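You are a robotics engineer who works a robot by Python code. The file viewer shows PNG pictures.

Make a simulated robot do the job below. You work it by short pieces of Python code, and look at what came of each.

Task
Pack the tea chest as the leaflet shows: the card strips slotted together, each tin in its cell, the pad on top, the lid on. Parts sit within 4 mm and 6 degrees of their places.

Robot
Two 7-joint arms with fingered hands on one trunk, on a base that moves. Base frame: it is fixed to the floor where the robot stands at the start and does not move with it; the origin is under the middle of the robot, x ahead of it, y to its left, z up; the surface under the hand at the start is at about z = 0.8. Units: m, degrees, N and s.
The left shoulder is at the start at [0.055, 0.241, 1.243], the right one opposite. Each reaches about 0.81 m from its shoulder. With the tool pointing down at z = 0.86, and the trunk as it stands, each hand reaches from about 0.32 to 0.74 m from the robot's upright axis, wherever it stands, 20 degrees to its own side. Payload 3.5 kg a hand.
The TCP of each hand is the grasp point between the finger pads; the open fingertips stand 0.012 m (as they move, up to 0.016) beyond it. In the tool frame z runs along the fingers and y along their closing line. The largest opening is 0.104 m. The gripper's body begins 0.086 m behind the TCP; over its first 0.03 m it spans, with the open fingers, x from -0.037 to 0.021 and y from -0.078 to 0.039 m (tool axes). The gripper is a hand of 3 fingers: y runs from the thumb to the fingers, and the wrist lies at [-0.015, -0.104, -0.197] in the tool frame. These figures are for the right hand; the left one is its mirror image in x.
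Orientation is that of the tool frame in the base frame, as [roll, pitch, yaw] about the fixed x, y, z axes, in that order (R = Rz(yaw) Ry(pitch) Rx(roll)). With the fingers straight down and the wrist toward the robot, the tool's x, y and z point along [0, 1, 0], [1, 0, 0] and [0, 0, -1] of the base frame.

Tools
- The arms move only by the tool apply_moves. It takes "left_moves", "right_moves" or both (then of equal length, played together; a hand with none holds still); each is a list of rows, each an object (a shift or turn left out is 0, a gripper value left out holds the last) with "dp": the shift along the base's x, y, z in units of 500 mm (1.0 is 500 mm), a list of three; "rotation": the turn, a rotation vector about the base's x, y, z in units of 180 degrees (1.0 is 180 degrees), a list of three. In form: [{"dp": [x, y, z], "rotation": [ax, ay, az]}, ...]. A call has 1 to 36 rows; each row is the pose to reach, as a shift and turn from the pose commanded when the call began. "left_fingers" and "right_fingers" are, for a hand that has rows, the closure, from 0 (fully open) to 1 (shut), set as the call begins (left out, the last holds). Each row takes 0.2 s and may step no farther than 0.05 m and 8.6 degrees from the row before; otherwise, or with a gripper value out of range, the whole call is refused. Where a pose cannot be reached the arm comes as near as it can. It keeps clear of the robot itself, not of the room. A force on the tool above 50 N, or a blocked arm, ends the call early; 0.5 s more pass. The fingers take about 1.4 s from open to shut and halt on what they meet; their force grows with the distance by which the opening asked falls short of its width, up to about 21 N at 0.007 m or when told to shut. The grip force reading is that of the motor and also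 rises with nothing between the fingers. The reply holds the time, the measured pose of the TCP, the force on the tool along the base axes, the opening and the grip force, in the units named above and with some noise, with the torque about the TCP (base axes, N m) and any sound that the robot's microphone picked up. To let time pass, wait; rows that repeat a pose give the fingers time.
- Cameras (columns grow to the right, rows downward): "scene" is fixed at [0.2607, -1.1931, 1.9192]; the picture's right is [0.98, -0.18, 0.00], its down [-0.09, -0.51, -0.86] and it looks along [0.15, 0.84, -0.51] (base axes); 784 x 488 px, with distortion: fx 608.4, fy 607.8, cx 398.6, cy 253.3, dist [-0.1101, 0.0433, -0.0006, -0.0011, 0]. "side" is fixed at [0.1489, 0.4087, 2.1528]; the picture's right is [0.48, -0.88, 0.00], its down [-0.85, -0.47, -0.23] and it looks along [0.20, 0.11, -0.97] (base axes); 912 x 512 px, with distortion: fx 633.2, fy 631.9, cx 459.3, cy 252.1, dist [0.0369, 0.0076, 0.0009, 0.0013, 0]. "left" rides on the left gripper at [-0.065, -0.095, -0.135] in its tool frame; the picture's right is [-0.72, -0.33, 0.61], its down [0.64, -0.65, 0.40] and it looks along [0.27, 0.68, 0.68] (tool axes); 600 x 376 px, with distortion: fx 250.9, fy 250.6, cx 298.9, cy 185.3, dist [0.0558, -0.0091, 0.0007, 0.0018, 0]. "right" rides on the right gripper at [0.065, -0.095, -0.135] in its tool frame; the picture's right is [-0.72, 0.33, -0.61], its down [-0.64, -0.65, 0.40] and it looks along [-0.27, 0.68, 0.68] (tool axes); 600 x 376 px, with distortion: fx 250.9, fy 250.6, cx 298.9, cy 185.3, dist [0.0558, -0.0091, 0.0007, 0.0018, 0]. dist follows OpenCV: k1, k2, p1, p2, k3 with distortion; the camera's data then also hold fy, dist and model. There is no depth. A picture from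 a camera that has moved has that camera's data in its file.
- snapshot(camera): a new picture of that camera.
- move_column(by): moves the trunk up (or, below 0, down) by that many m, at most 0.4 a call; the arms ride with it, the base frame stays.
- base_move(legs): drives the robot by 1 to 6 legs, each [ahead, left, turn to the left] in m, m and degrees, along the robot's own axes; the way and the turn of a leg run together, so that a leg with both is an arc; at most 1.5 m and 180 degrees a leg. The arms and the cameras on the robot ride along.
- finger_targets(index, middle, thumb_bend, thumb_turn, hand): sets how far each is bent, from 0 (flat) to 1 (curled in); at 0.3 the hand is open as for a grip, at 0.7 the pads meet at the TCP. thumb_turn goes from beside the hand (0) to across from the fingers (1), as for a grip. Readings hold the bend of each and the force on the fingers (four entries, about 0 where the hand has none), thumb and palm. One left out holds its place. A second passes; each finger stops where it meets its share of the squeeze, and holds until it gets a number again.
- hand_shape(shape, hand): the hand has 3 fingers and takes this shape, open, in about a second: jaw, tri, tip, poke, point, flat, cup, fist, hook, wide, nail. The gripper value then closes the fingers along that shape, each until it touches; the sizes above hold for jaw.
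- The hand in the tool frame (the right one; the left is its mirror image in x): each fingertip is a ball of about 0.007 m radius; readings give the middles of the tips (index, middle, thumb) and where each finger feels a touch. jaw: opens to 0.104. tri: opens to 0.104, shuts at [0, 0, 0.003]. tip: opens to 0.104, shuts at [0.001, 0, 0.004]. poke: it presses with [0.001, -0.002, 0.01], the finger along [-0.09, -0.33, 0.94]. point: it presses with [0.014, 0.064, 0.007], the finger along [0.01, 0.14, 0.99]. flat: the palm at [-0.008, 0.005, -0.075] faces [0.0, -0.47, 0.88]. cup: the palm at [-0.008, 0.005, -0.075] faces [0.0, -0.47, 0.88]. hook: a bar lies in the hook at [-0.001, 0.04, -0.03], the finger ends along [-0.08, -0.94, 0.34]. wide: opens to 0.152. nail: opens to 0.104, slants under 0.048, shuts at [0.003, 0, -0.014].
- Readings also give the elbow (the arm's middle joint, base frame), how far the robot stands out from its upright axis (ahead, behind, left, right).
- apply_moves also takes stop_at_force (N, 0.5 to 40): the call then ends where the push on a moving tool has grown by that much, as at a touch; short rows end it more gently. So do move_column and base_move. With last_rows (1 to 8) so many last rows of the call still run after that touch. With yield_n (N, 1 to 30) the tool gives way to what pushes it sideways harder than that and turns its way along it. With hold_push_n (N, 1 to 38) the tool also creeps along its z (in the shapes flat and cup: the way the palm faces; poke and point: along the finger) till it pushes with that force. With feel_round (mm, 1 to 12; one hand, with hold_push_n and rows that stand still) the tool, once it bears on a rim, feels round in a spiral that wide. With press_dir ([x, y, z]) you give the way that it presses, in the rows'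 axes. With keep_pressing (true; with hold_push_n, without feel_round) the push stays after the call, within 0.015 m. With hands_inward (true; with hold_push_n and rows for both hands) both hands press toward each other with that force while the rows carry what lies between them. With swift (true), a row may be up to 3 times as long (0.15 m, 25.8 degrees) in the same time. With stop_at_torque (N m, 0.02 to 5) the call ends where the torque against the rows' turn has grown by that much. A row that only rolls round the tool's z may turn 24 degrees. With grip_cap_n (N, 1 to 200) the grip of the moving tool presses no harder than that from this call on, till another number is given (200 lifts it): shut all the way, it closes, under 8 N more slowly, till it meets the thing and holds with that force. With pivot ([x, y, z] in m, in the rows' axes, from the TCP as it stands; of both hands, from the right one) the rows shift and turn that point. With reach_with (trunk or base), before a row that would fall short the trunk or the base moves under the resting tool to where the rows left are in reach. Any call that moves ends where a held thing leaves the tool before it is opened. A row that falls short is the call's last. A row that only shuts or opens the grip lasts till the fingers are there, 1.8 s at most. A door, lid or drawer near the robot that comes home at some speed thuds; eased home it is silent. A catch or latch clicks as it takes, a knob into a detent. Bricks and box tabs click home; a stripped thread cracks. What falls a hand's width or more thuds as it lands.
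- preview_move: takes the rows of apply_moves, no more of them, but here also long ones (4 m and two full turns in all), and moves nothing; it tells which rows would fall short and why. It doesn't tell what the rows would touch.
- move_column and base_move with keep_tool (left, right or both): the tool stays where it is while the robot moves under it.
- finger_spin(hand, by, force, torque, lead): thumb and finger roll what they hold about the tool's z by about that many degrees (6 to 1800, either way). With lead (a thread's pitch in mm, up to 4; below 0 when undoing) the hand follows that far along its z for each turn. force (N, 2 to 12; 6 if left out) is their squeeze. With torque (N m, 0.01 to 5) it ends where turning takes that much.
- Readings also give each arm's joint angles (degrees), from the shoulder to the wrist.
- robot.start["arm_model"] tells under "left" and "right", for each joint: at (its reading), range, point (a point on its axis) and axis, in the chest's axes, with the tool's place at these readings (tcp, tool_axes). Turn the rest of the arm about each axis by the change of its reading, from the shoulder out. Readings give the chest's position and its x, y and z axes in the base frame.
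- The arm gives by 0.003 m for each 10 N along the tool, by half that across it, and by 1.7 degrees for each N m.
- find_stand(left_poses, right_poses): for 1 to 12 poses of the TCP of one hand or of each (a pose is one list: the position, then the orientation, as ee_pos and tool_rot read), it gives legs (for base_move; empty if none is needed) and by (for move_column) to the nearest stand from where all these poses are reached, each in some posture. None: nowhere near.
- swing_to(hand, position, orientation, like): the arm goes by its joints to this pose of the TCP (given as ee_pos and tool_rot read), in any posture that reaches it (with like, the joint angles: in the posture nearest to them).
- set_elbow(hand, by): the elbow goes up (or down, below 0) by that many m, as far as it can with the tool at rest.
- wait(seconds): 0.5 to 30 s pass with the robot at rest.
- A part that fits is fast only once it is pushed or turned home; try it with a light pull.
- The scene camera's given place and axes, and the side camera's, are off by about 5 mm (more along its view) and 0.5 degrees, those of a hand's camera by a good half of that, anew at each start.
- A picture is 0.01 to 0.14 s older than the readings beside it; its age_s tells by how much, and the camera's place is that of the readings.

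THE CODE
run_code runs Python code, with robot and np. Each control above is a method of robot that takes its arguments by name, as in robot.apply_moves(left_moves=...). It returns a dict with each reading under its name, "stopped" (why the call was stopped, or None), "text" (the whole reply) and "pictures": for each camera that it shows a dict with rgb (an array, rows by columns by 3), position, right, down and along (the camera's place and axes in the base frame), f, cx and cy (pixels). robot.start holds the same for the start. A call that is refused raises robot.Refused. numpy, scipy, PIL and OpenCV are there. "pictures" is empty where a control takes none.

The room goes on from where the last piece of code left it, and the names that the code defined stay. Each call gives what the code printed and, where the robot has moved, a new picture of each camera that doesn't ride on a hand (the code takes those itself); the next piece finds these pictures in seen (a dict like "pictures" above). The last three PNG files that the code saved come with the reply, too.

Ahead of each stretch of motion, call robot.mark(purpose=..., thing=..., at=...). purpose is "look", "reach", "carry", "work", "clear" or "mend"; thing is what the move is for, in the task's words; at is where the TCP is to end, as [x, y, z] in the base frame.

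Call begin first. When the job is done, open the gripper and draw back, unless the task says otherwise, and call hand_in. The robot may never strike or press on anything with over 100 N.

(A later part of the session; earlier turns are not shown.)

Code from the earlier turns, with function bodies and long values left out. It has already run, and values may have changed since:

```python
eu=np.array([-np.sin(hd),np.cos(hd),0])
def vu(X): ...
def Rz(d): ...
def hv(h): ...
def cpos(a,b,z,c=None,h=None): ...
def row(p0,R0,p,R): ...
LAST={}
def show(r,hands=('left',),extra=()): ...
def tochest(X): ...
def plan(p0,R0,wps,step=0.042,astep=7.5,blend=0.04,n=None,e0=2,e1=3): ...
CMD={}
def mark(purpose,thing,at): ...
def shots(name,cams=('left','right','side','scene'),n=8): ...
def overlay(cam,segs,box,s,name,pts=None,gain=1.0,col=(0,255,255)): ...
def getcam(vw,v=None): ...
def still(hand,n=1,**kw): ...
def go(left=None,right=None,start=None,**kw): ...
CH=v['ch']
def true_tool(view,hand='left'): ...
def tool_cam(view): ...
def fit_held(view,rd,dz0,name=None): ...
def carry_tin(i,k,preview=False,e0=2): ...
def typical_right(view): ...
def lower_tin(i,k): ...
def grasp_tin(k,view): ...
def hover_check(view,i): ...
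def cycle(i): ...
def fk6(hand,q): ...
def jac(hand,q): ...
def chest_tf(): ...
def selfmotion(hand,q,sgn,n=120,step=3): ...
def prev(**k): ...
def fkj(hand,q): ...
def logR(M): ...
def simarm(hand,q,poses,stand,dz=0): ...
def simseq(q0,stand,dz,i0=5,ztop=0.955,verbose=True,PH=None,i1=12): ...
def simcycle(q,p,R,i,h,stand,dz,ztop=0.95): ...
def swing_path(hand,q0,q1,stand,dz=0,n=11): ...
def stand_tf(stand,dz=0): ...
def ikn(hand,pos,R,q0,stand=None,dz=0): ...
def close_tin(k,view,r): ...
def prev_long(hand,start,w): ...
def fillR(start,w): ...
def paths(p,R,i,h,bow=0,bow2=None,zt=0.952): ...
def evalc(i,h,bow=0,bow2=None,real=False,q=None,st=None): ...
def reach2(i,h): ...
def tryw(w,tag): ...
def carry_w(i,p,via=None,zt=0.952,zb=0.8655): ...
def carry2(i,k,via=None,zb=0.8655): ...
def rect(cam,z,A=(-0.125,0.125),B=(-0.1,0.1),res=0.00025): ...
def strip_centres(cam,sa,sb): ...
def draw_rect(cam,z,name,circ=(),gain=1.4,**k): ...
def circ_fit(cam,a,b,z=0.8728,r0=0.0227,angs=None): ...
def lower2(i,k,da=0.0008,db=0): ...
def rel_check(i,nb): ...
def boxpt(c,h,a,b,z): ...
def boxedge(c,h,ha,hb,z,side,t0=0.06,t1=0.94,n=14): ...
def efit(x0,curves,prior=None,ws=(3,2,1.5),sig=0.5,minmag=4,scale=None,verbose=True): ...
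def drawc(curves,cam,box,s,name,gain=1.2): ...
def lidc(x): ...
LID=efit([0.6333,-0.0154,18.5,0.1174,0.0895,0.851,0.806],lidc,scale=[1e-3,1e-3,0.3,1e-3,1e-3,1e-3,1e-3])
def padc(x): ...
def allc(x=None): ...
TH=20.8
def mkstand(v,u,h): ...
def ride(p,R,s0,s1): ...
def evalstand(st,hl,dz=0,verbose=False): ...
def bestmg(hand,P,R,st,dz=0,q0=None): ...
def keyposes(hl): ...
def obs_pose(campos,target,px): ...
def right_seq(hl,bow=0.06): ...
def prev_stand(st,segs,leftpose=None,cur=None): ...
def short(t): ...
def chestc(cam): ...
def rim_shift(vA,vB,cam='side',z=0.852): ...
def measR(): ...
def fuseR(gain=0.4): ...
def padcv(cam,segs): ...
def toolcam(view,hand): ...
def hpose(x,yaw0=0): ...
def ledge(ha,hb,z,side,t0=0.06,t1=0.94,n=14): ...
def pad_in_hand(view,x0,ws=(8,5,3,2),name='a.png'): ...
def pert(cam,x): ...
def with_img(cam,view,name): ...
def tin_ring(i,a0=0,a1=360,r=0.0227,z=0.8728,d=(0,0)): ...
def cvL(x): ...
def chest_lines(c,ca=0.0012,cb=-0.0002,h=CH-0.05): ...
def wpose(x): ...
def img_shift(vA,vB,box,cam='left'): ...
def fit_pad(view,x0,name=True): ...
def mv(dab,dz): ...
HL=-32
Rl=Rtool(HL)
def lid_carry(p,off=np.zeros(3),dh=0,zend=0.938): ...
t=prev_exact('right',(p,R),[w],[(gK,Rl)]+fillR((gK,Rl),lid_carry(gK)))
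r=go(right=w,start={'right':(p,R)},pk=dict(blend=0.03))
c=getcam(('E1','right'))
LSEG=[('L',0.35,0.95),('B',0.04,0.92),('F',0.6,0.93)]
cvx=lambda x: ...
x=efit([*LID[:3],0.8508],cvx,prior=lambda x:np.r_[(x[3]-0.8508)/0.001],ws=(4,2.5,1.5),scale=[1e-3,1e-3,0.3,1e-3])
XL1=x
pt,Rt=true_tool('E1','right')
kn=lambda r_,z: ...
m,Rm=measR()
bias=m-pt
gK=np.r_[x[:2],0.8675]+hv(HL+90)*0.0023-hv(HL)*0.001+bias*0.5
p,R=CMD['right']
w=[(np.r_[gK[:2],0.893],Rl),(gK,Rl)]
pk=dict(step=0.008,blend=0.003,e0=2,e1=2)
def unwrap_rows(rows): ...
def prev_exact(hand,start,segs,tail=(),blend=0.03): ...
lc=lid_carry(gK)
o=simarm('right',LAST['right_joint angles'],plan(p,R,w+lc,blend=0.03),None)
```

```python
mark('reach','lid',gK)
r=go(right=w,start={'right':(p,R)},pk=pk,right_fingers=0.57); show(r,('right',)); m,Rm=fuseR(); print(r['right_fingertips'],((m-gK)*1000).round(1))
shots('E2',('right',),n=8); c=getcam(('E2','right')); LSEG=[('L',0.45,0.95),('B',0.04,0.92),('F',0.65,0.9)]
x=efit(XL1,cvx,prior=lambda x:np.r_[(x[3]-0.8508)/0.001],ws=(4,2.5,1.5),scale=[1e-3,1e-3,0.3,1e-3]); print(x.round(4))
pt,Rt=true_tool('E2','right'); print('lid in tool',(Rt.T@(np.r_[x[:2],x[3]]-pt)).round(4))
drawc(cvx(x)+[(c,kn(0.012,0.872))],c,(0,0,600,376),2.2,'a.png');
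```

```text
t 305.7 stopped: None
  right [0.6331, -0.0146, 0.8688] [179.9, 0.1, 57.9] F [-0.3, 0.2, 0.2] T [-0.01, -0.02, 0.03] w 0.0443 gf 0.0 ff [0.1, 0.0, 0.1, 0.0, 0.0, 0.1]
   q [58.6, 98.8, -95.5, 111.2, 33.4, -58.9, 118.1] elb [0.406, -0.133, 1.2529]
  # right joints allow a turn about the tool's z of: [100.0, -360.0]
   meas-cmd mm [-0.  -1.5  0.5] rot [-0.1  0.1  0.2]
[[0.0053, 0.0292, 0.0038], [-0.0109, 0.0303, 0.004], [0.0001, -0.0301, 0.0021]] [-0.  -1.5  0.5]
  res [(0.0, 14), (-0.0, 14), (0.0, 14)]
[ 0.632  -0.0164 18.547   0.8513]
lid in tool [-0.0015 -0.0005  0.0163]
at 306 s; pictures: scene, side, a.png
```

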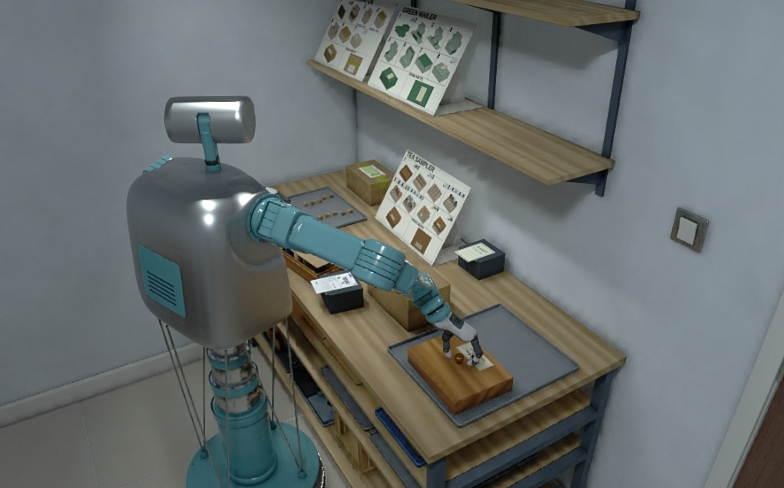

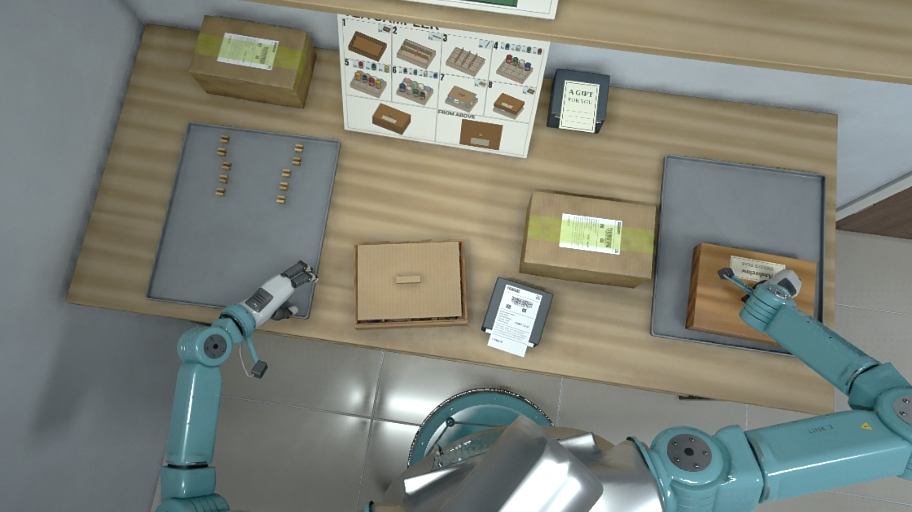

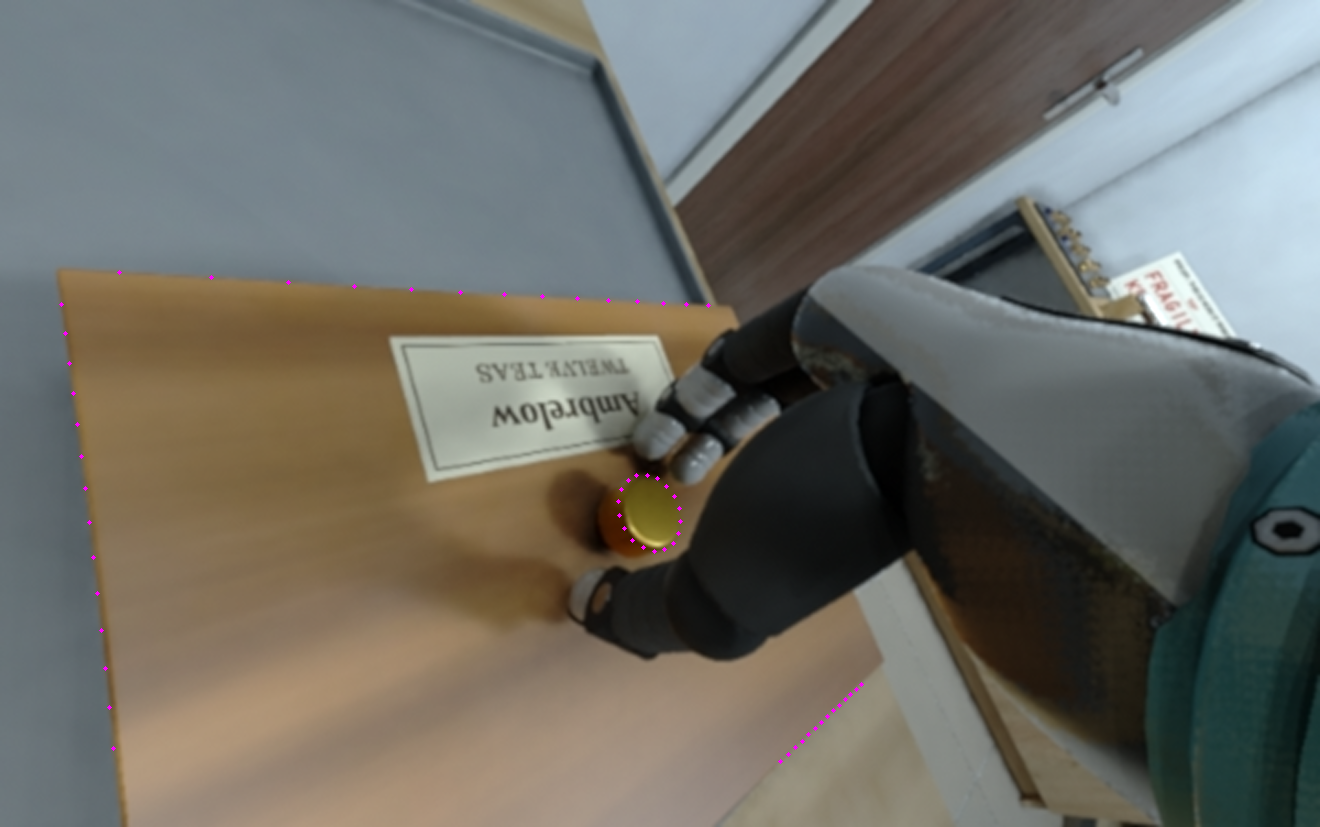

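```python
r=still('right',1,right_fingers=0.88,grip_cap_n=13); show(r,('right',)); print(r['right_touch'],r['right_fingertips'])
assert min(r['right_finger forces'][0],r['right_finger forces'][1])>1 and r['right_finger forces'][4]>6
YAW0=LID[2]-HL   # lid's b axis (label side) relative to the tool's y
def lid_in_hand(view,x0,ws=(6,4,2.5,1.5),name='a.png',segs=None):
    c=toolcam(view,'right')
    def cv(x):
        t,R=hpose(x,YAW0); out=[(c,ledge(0.1176,0.0898,0,s_,a,b)@R.T+t) for s_,a,b in (segs or LSEG)]
        out+=[(c,(ledge(0.0555,0.023,0,s_,a,b,n=10)+[0,0.0535,0])@R.T+t) for s_,a,b in ()]
        return out
    x=efit(x0,cv,prior=lambda x:np.r_[(x[:3]-x0[:3])/0.001,(x[3:5]-x0[3:5])/3],ws=ws,scale=[1e-3]*3+[0.5]*3); print('  lid in hand',(x[:3]*1000).round(1),x[3:].round(1))
    drawc(cv(x),c,(0,0,600,376),2.2,name); return x
shots('E3',('right',),n=8); XH=lid_in_hand('E3',np.array([-0.002,0,0.0163,0,0,0]),name='b.png')
p,R=CMD['right']; mark('carry','lid',cpos(0.0012,0,0.911))
r=go(right=[(p+[0,0,0.04],R)],start={'right':(p,R)},pk=dict(step=0.012,e0=2,e1=1)); show(r,('right',)); print(r['right_touch']); fuseR()
shots('E4',('right','scene','side'),n=8); XH=lid_in_hand('E4',XH); overlay(getcam(('E4','scene')),[],(390,280,540,420),7,'c.png',gain=1.3);
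```

```text
t 307.0 stopped: None
  right [0.6332, -0.0145, 0.8689] [179.8, 0.1, 57.9] F [0.9, 0.4, 0.1] T [-0.01, 0.0, 0.02] w 0.0195 gf 9.1 ff [3.9, 0.9, 0.0, 0.0, 4.5, 0.1]
   q [58.6, 98.8, -95.5, 111.2, 33.3, -59.0, 118.2] elb [0.406, -0.133, 1.2529]
  # right joints allow a turn about the tool's z of: [100.0, -360.0]
[[0.0042, 0.0097, 0.0035], [-0.008, 0.0091, 0.0033], [-0.0004, -0.0122, 0.0028]] [[0.0054, 0.0141, 0.0038], [-0.0109, 0.0152, 0.0028], [0.0, -0.0183, 0.0012]]
Traceback (most recent call last):
  File "code193", line 2, in <module>
    assert min(r['right_finger forces'][0],r['right_finger forces'][1])>1 and r['right_finger forces'][4]>6
           ^^^^^^^^^^^^^^^^^^^^^^^^^^^^^^^^^^^^^^^^^^^^^^^^^^^^^^^^^^^^^^^^^^^^^^^^^^^^^^^^^^^^^^^^^^^^^^^^
AssertionError
at 307 s; pictures: scene, side
```

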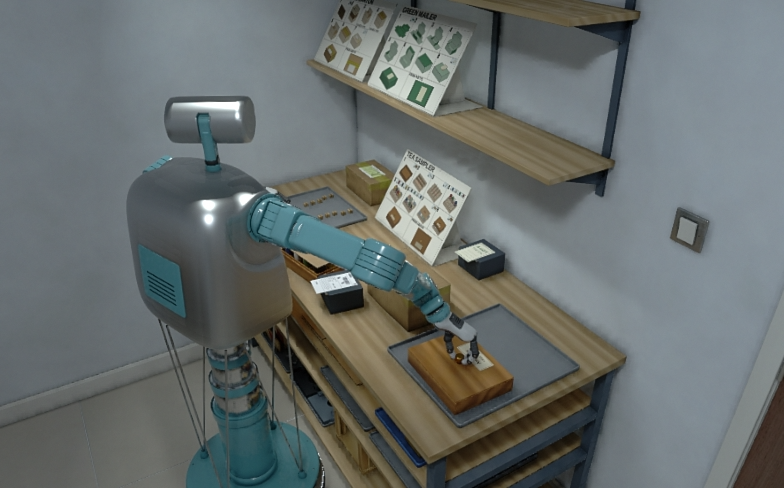

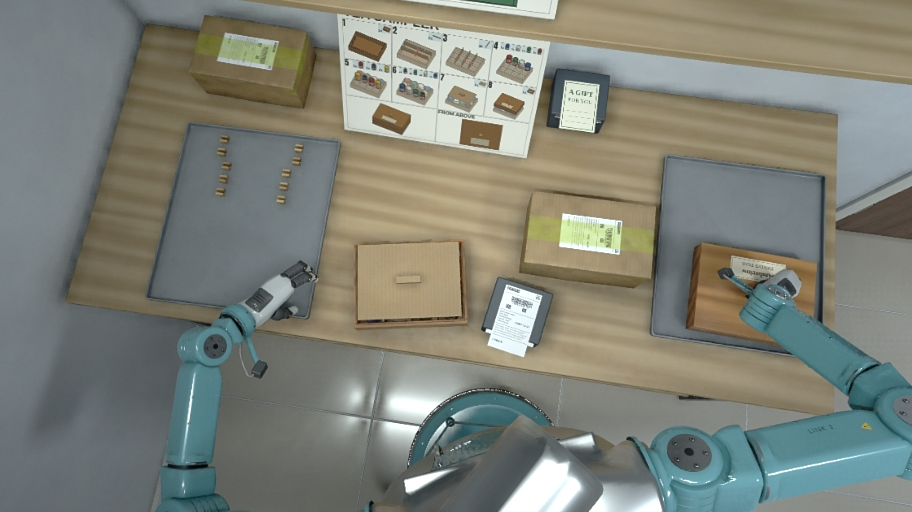

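```python
r=still('right',1,right_fingers=0.96,grip_cap_n=14); show(r,('right',)); print(r['right_touch'],r['right_fingertips'],r['right_bend'])
YAW0=LID[2]-HL
def lid_in_hand(view,x0,ws=(6,4,2.5,1.5),name='a.png',segs=None):
    c=toolcam(view,'right')
    def cv(x):
        t,R=hpose(x,YAW0); return [(c,ledge(0.1176,0.0898,0,s_,a,b)@R.T+t) for s_,a,b in (segs or LSEG)]
    x=efit(x0,cv,prior=lambda x:np.r_[(x[:3]-x0[:3])/0.001,(x[3:5]-x0[3:5])/3],ws=ws,scale=[1e-3]*3+[0.5]*3); print('  lid in hand',(x[:3]*1000).round(1),x[3:].round(1))
    drawc(cv(x),c,(0,0,600,376),2.2,name); return x
shots('E3',('right',),n=8); XH=lid_in_hand('E3',np.array([-0.002,0,0.0163,0,0,0]),name='b.png')
```

```text
t 307.5 stopped: None
  right [0.6331, -0.0145, 0.8691] [179.8, 0.1, 57.9] F [-0.3, 0.6, -0.1] T [-0.01, 0.0, -0.05] w 0.0172 gf 9.6 ff [5.9, 2.0, 0.0, 0.0, 8.4, 0.1]
   q [58.6, 98.8, -95.5, 111.3, 33.4, -59.0, 118.2] elb [0.406, -0.133, 1.2529]
  # right joints allow a turn about the tool's z of: [100.0, -360.0]
[[0.0049, 0.0086, 0.0041], [-0.0075, 0.0094, 0.0044], [-0.0011, -0.012, 0.0032]] [[0.0054, 0.0141, 0.0038], [-0.0106, 0.0137, 0.0029], [0.0001, -0.0187, 0.0028]] [0.65, 0.65, 0.62, 1.0]
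  res [(0.0, 14), (-0.0, 14), (0.0, 14)]
  lid in hand [-2.6  0.5 15.6] [ 1.   0.4 -0.3]
at 308 s; pictures: scene, side, b.png
```

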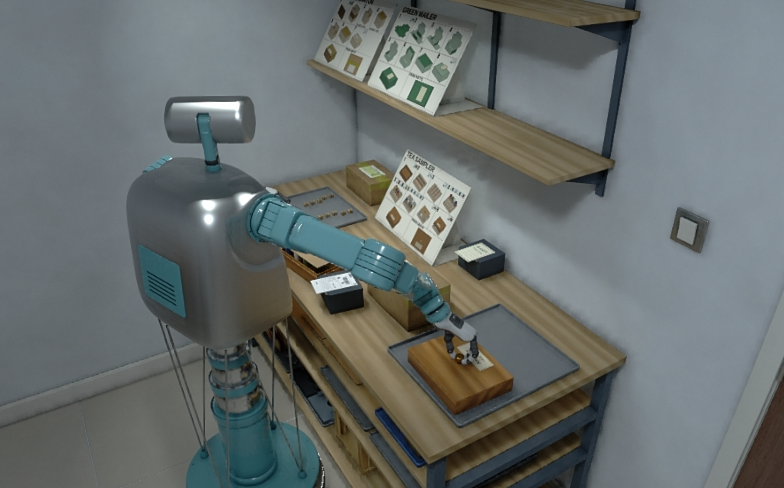

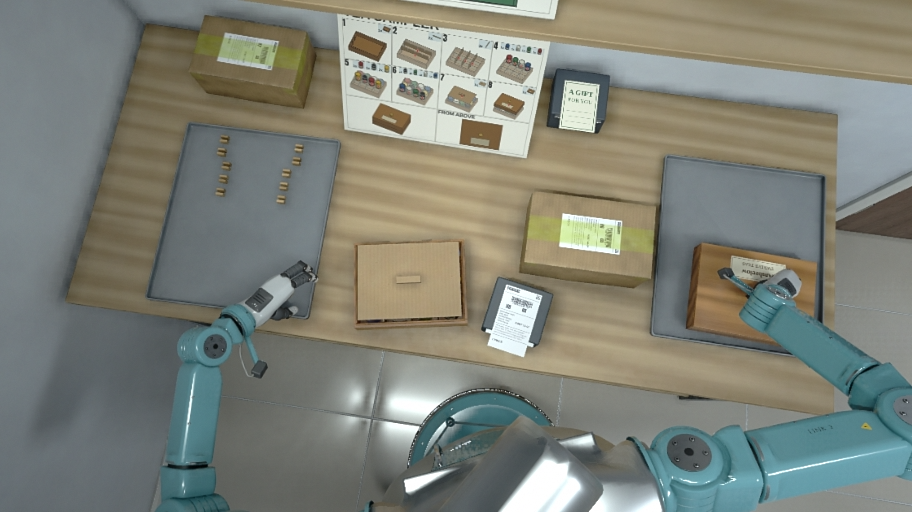

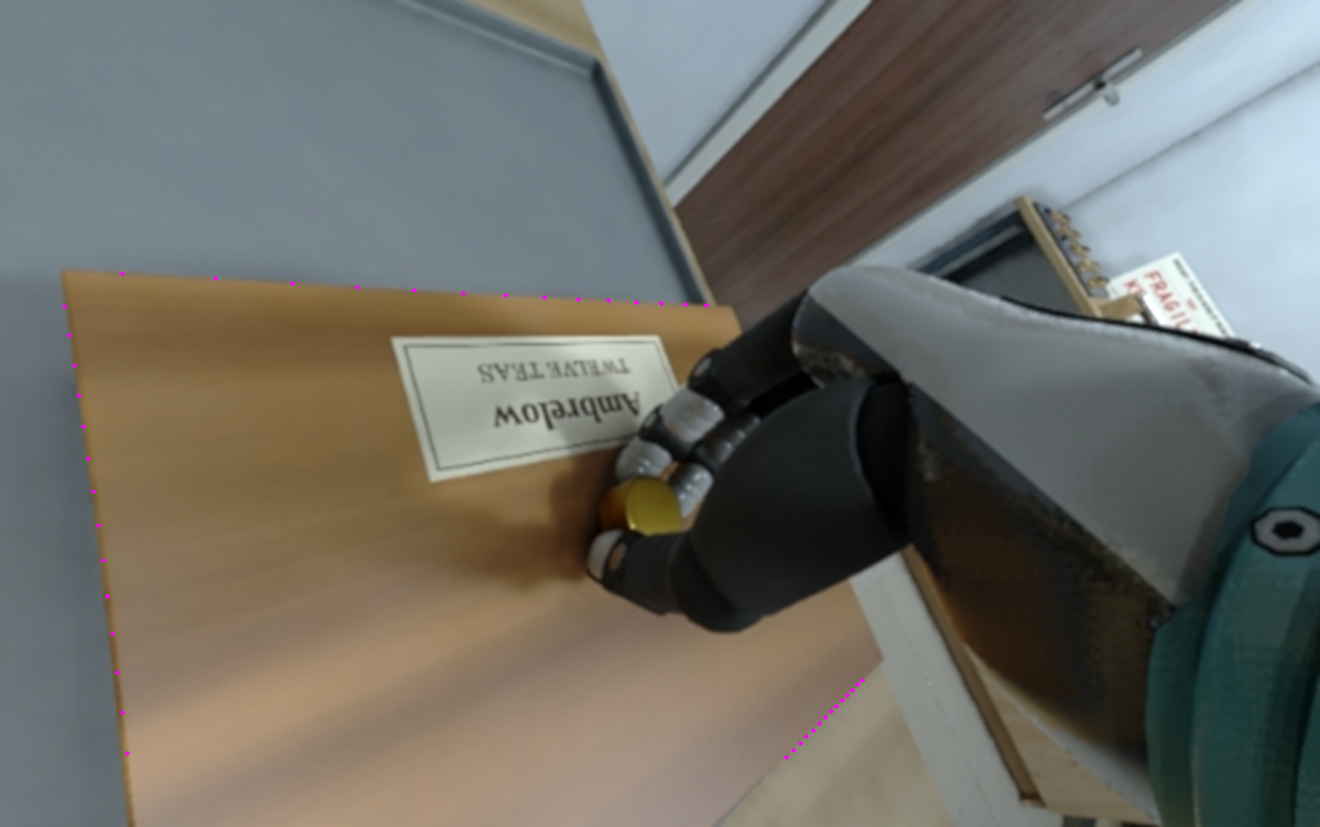

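```python
p,R=CMD['right']; mark('carry','lid',cpos(0.0012,0,0.911))
r=go(right=[(p+[0,0,0.03],R)],start={'right':(p,R)},pk=dict(step=0.01,e0=2,e1=1)); show(r,('right',)); print(r['right_touch'],r['right_fingertips']); fuseR()
shots('E4',('right','scene','side'),n=8); XH=lid_in_hand('E4',XH); overlay(getcam(('E4','scene')),[],(390,280,540,420),7,'c.png',gain=1.3);
```

```text
t 308.8 stopped: None
  right [0.6345, -0.0159, 0.8975] [179.8, 0.0, 57.9] F [0.5, -0.4, -2.9] T [0.01, -0.01, -0.04] w 0.0148 gf 14.0 ff [9.5, 5.3, 0.0, 0.0, 12.4, 0.1]
   q [59.8, 102.7, -92.0, 114.6, 37.0, -61.1, 113.7] elb [0.3946, -0.1447, 1.266]
  # right joints allow a turn about the tool's z of: [100.0, -360.0]
[[0.0041, 0.009, 0.005], [-0.0095, 0.0088, 0.0033], [-0.0015, -0.0117, 0.0026]] [[0.0038, 0.0128, 0.0053], [-0.0109, 0.0127, 0.0032], [-0.0004, -0.0177, 0.0024]]
   meas-cmd mm [ 0.7 -1.7 -0.7] rot [-0.1 -0.1 -0.1]
  res [(-0.0, 14), (-0.1, 14), (0.1, 14)]
  lid in hand [-2.4  0.5 17. ] [ 1.7 -2.6 -0.3]
at 309 s; pictures: scene, side, a.png, c.png
```

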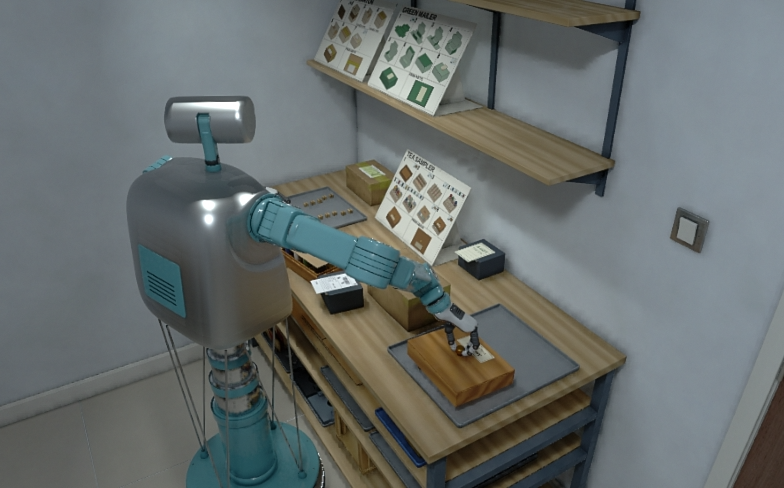

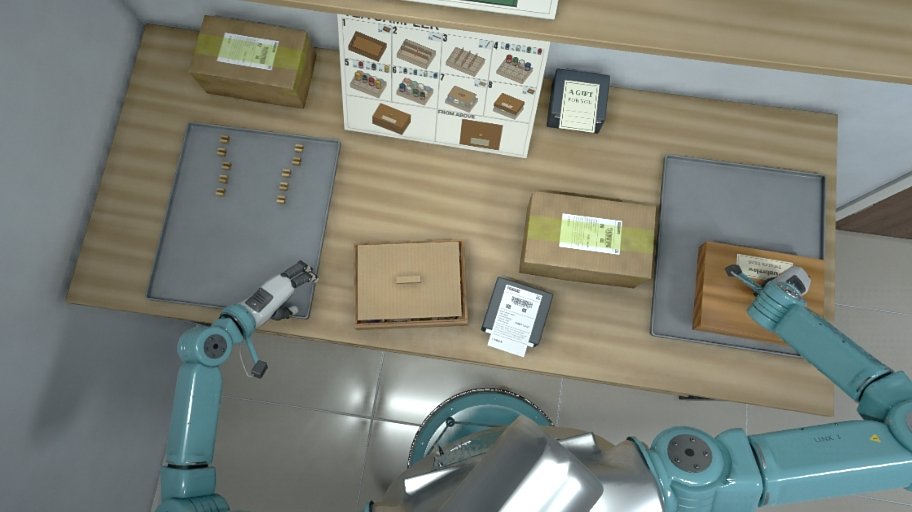

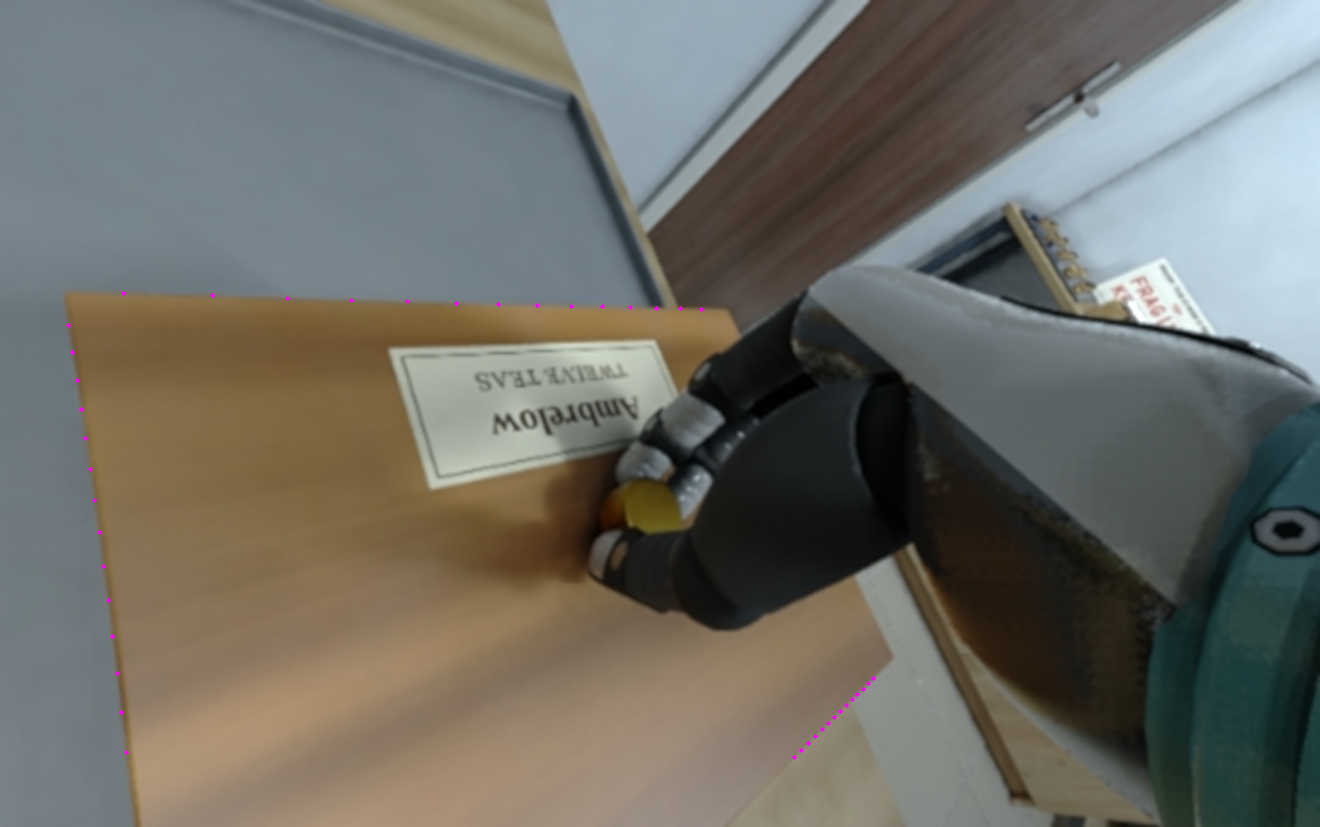

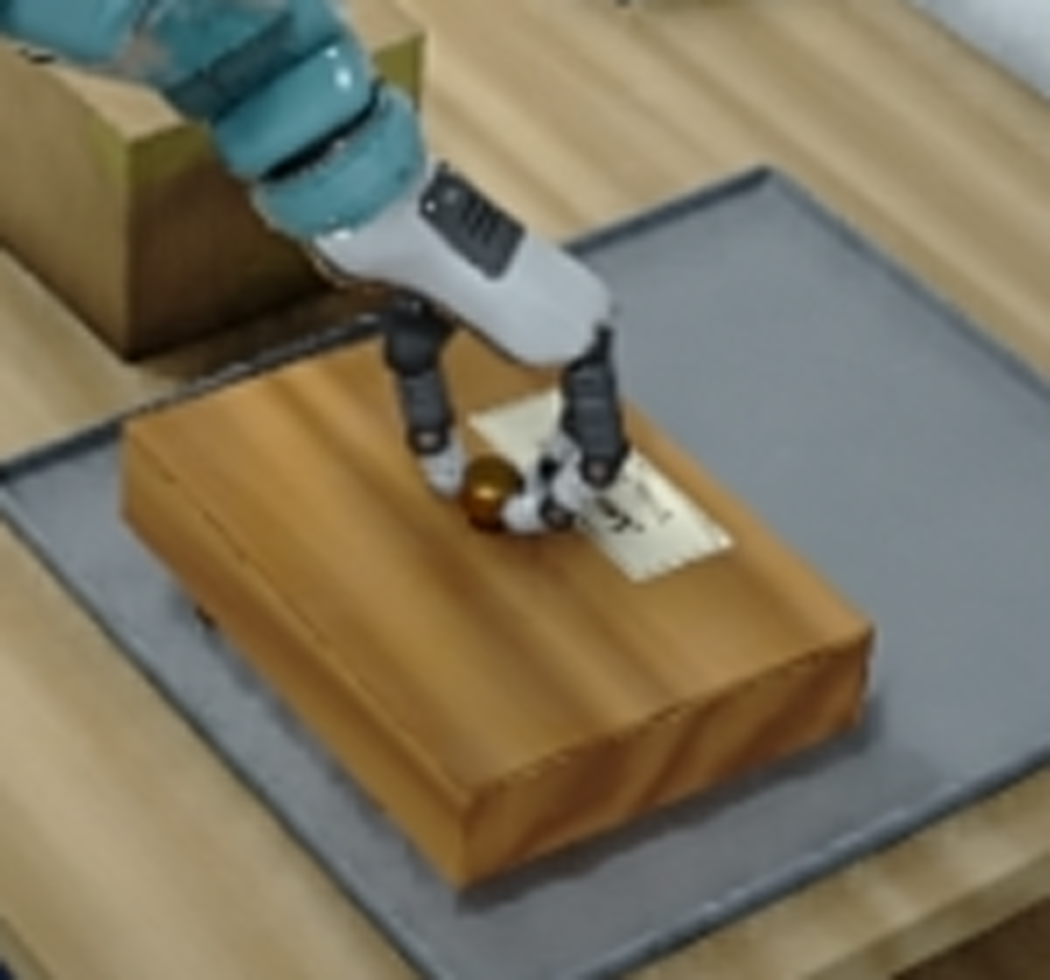

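```python
def lid_tool(XH,heading,centre):
    """tool pose that puts the lid level, its label side toward `heading`, the middle of its top at `centre`"""
    t,Rh=hpose(XH,YAW0); Rt=Rz(heading-90)@Rh.T; return np.array(centre)-Rt@t,Rt
p,R=CMD['right']; t,Rh=hpose(XH,YAW0); Lw_=R@Rh; h0=np.degrees(np.arctan2(Lw_[1,1],Lw_[0,1])); c0=p+R@t; print(h0,c0)
HF=CH-0.05+180
wa=[lid_tool(XH,h0+20,np.r_[c0[:2]+eu[:2]*0.02,0.995])]
def carry_b(XH,h1,c1):
    e=cpos(0.0012,-0.0002,0); M=(np.r_[c1[:2],0]+e)/2+hv(TH)*0.055+[0,0,0.998]
    return [lid_tool(XH,(h1+HF)/2+4,M),lid_tool(XH,HF-1,e-eu*0.02+[0,0,0.992]),lid_tool(XH,HF,e+[0,0,0.965]),lid_tool(XH,HF,e+[0,0,0.936])]
wb=carry_b(XH,h0+20,wa[-1][0]); tl=[lid_tool(XH,HF,cpos(0.0012,0,0.892))]
t_=prev_exact('right',(p,R),[wa,wb],tl,blend=0.05); print(t_); assert 'every row' in t_
r=go(right=wa,start={'right':(p,R)},pk=dict(step=0.03,astep=5,e0=2,e1=2)); show(r,('right',)); print(r['right_touch'],r['right_fingertips']); fuseR()
shots('E5',('right',),n=8); XH=lid_in_hand('E5',XH)
```

```text
18.98964782239216 [ 0.6326 -0.0171  0.8807]
every row is in reach
t 310.5 stopped: None
  right [0.6258, 0.0013, 1.0133] [178.7, -2.6, 78.0] F [0.6, 0.1, -2.5] T [0.03, -0.01, -0.01] w 0.0149 gf 13.7 ff [9.3, 5.4, 0.0, 0.0, 12.4, 0.1]
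   q [64.7, 119.8, -80.0, 125.5, 51.1, -52.6, 83.4] elb [0.3242, -0.1767, 1.3142]
  # right joints allow a turn about the tool's z of: [90.0, -30.0]
[[0.0043, 0.01, 0.0049], [-0.0082, 0.009, 0.0028], [-0.0008, -0.0139, 0.0024]] [[0.0038, 0.0128, 0.0053], [-0.0109, 0.0127, 0.0032], [0.0002, -0.0178, 0.0027]]
   meas-cmd mm [ 0.8 -1.3  1. ] rot [ 0.1  0.3 -0. ]
  res [(-0.0, 14), (-0.0, 14), (0.0, 14)]
  lid in hand [-2.2  0.5 17.3] [ 1.7 -2.3 -0.5]
at 310 s; pictures: scene, side, a.png
```

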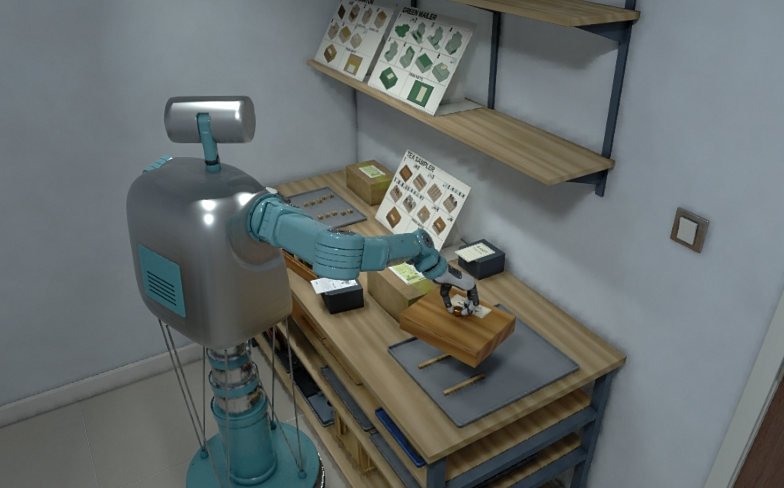

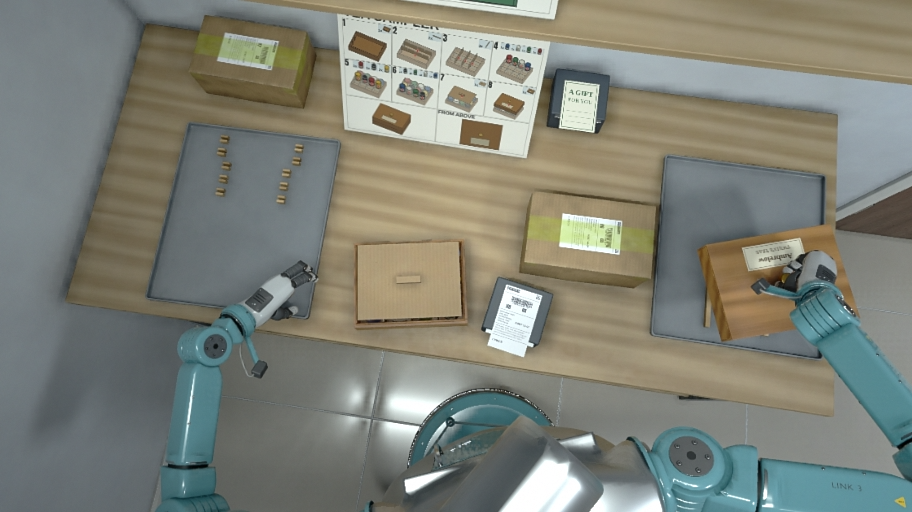

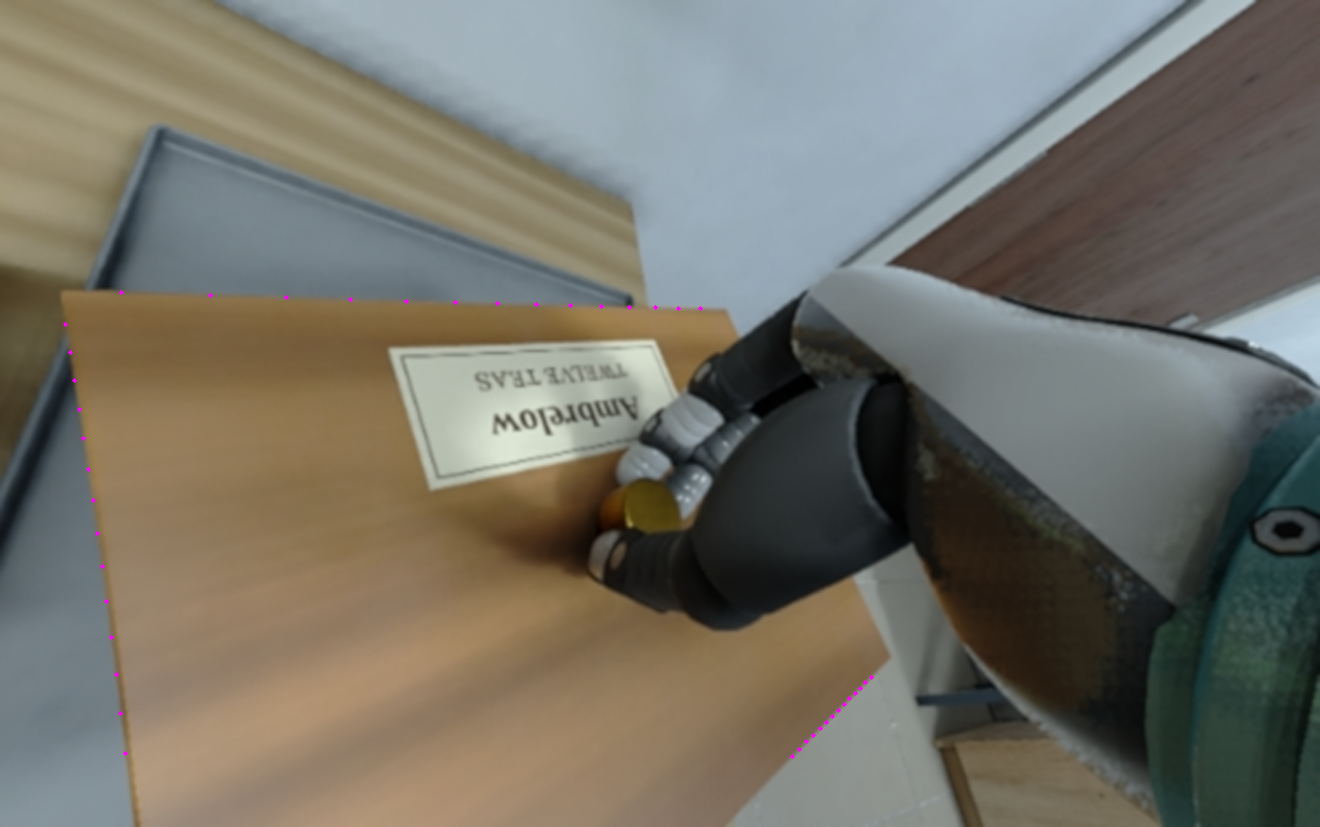

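```python
p,R=CMD['right']; t,Rh=hpose(XH,YAW0); Lw_=R@Rh; h1=np.degrees(np.arctan2(Lw_[1,1],Lw_[0,1])); c1=p+R@t
wb=carry_b(XH,h1,c1); pk=dict(step=0.036,astep=6.5,blend=0.04,e0=3,e1=3); pl=plan(p,R,wb,**pk); print(len(pl),h1)
print(max(np.linalg.norm(row(p,R,*x)['rotation']) for x in pl))
# lowest point of the lid along the way
cor=np.array([[a,b,-0.0475] for a in(-0.1176,0.1176) for b in(-0.09,0.09)])
for P,Rr in pl[::3]+[pl[-1]]:
    X=(cor@Rh.T+t)@Rr.T+P; print(vu(P).round(3),'low',X[:,2].min().round(3),'amin',min(tochest(x_)[0] for x_ in X).round(3))
t_=prev(right=wb,start={'right':(p,R)},pk=pk); t2=prev_exact('right',(p,R),[wb],tl); print(t_,t2); assert 'every row' in t_ and 'every row' in t2
r=go(right=wb,start={'right':(p,R)},pk=pk); show(r,('right',)); print(r['right_touch'],r['right_fingertips']); fuseR()
shots('E6',n=10); XH=lid_in_hand('E6',XH,name='c.png')
overlay(getcam(('E6','left')),[],(280,0,600,260),4.2,'a.png',gain=1.3); draw_rect(getcam(('E6','side')),0.936,'b.png',gain=1.2,A=(-0.14,0.14),B=(-0.12,0.11));
```

```text
31 39.146823528335375
0.9564602183053561
[ 0.586 -0.212  1.013] low 0.947 amin 0.556
[ 0.588 -0.152  1.013] low 0.947 amin 0.484
[ 0.591 -0.078  1.014] low 0.948 amin 0.409
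[ 0.594 -0.003  1.014] low 0.949 amin 0.351
[0.597 0.071 1.015] low 0.95 amin 0.308
[0.593 0.146 1.015] low 0.95 amin 0.22
[0.571 0.224 1.013] low 0.949 amin 0.115
[0.549 0.302 1.012] low 0.947 amin 0.025
[0.527 0.38  1.011] low 0.946 amin -0.048
[0.509 0.444 1.005] low 0.94 amin -0.094
[0.507 0.468 0.953] low 0.888 amin -0.116
[0.507 0.468 0.953] low 0.888 amin -0.116
31 rows every row is in reach every row is in reach
t 317.2 stopped: None
  right [0.309, 0.6188, 0.9509] [178.5, -2.0, -109.9] F [-1.0, 0.1, -2.4] T [0.01, -0.01, 0.02] w 0.0149 gf 13.3 ff [9.0, 5.4, 0.0, 0.0, 12.4, 0.1]
   q [78.3, -2.5, -77.0, 48.2, 105.4, -77.2, -72.8] elb [0.4026, 0.3238, 1.1635]
  # right joints allow a turn about the tool's z of: [170.0, -10.0]
[[0.0045, 0.0086, 0.0054], [-0.0091, 0.0094, 0.0032], [-0.0004, -0.0123, 0.0031]] [[0.0053, 0.013, 0.0039], [-0.0109, 0.0127, 0.0032], [0.0002, -0.0178, 0.0027]]
   meas-cmd mm [ 1.   1.9 -3.2] rot [ 0.2 -0.3 -0.2]
  res [(0.0, 14), (-0.0, 14), (-0.0, 14)]
  lid in hand [-3.2  0.9 16.5] [ 2.3 -2.7 -1.3]
at 317 s; pictures: scene, side, c.png, a.png, b.png
```

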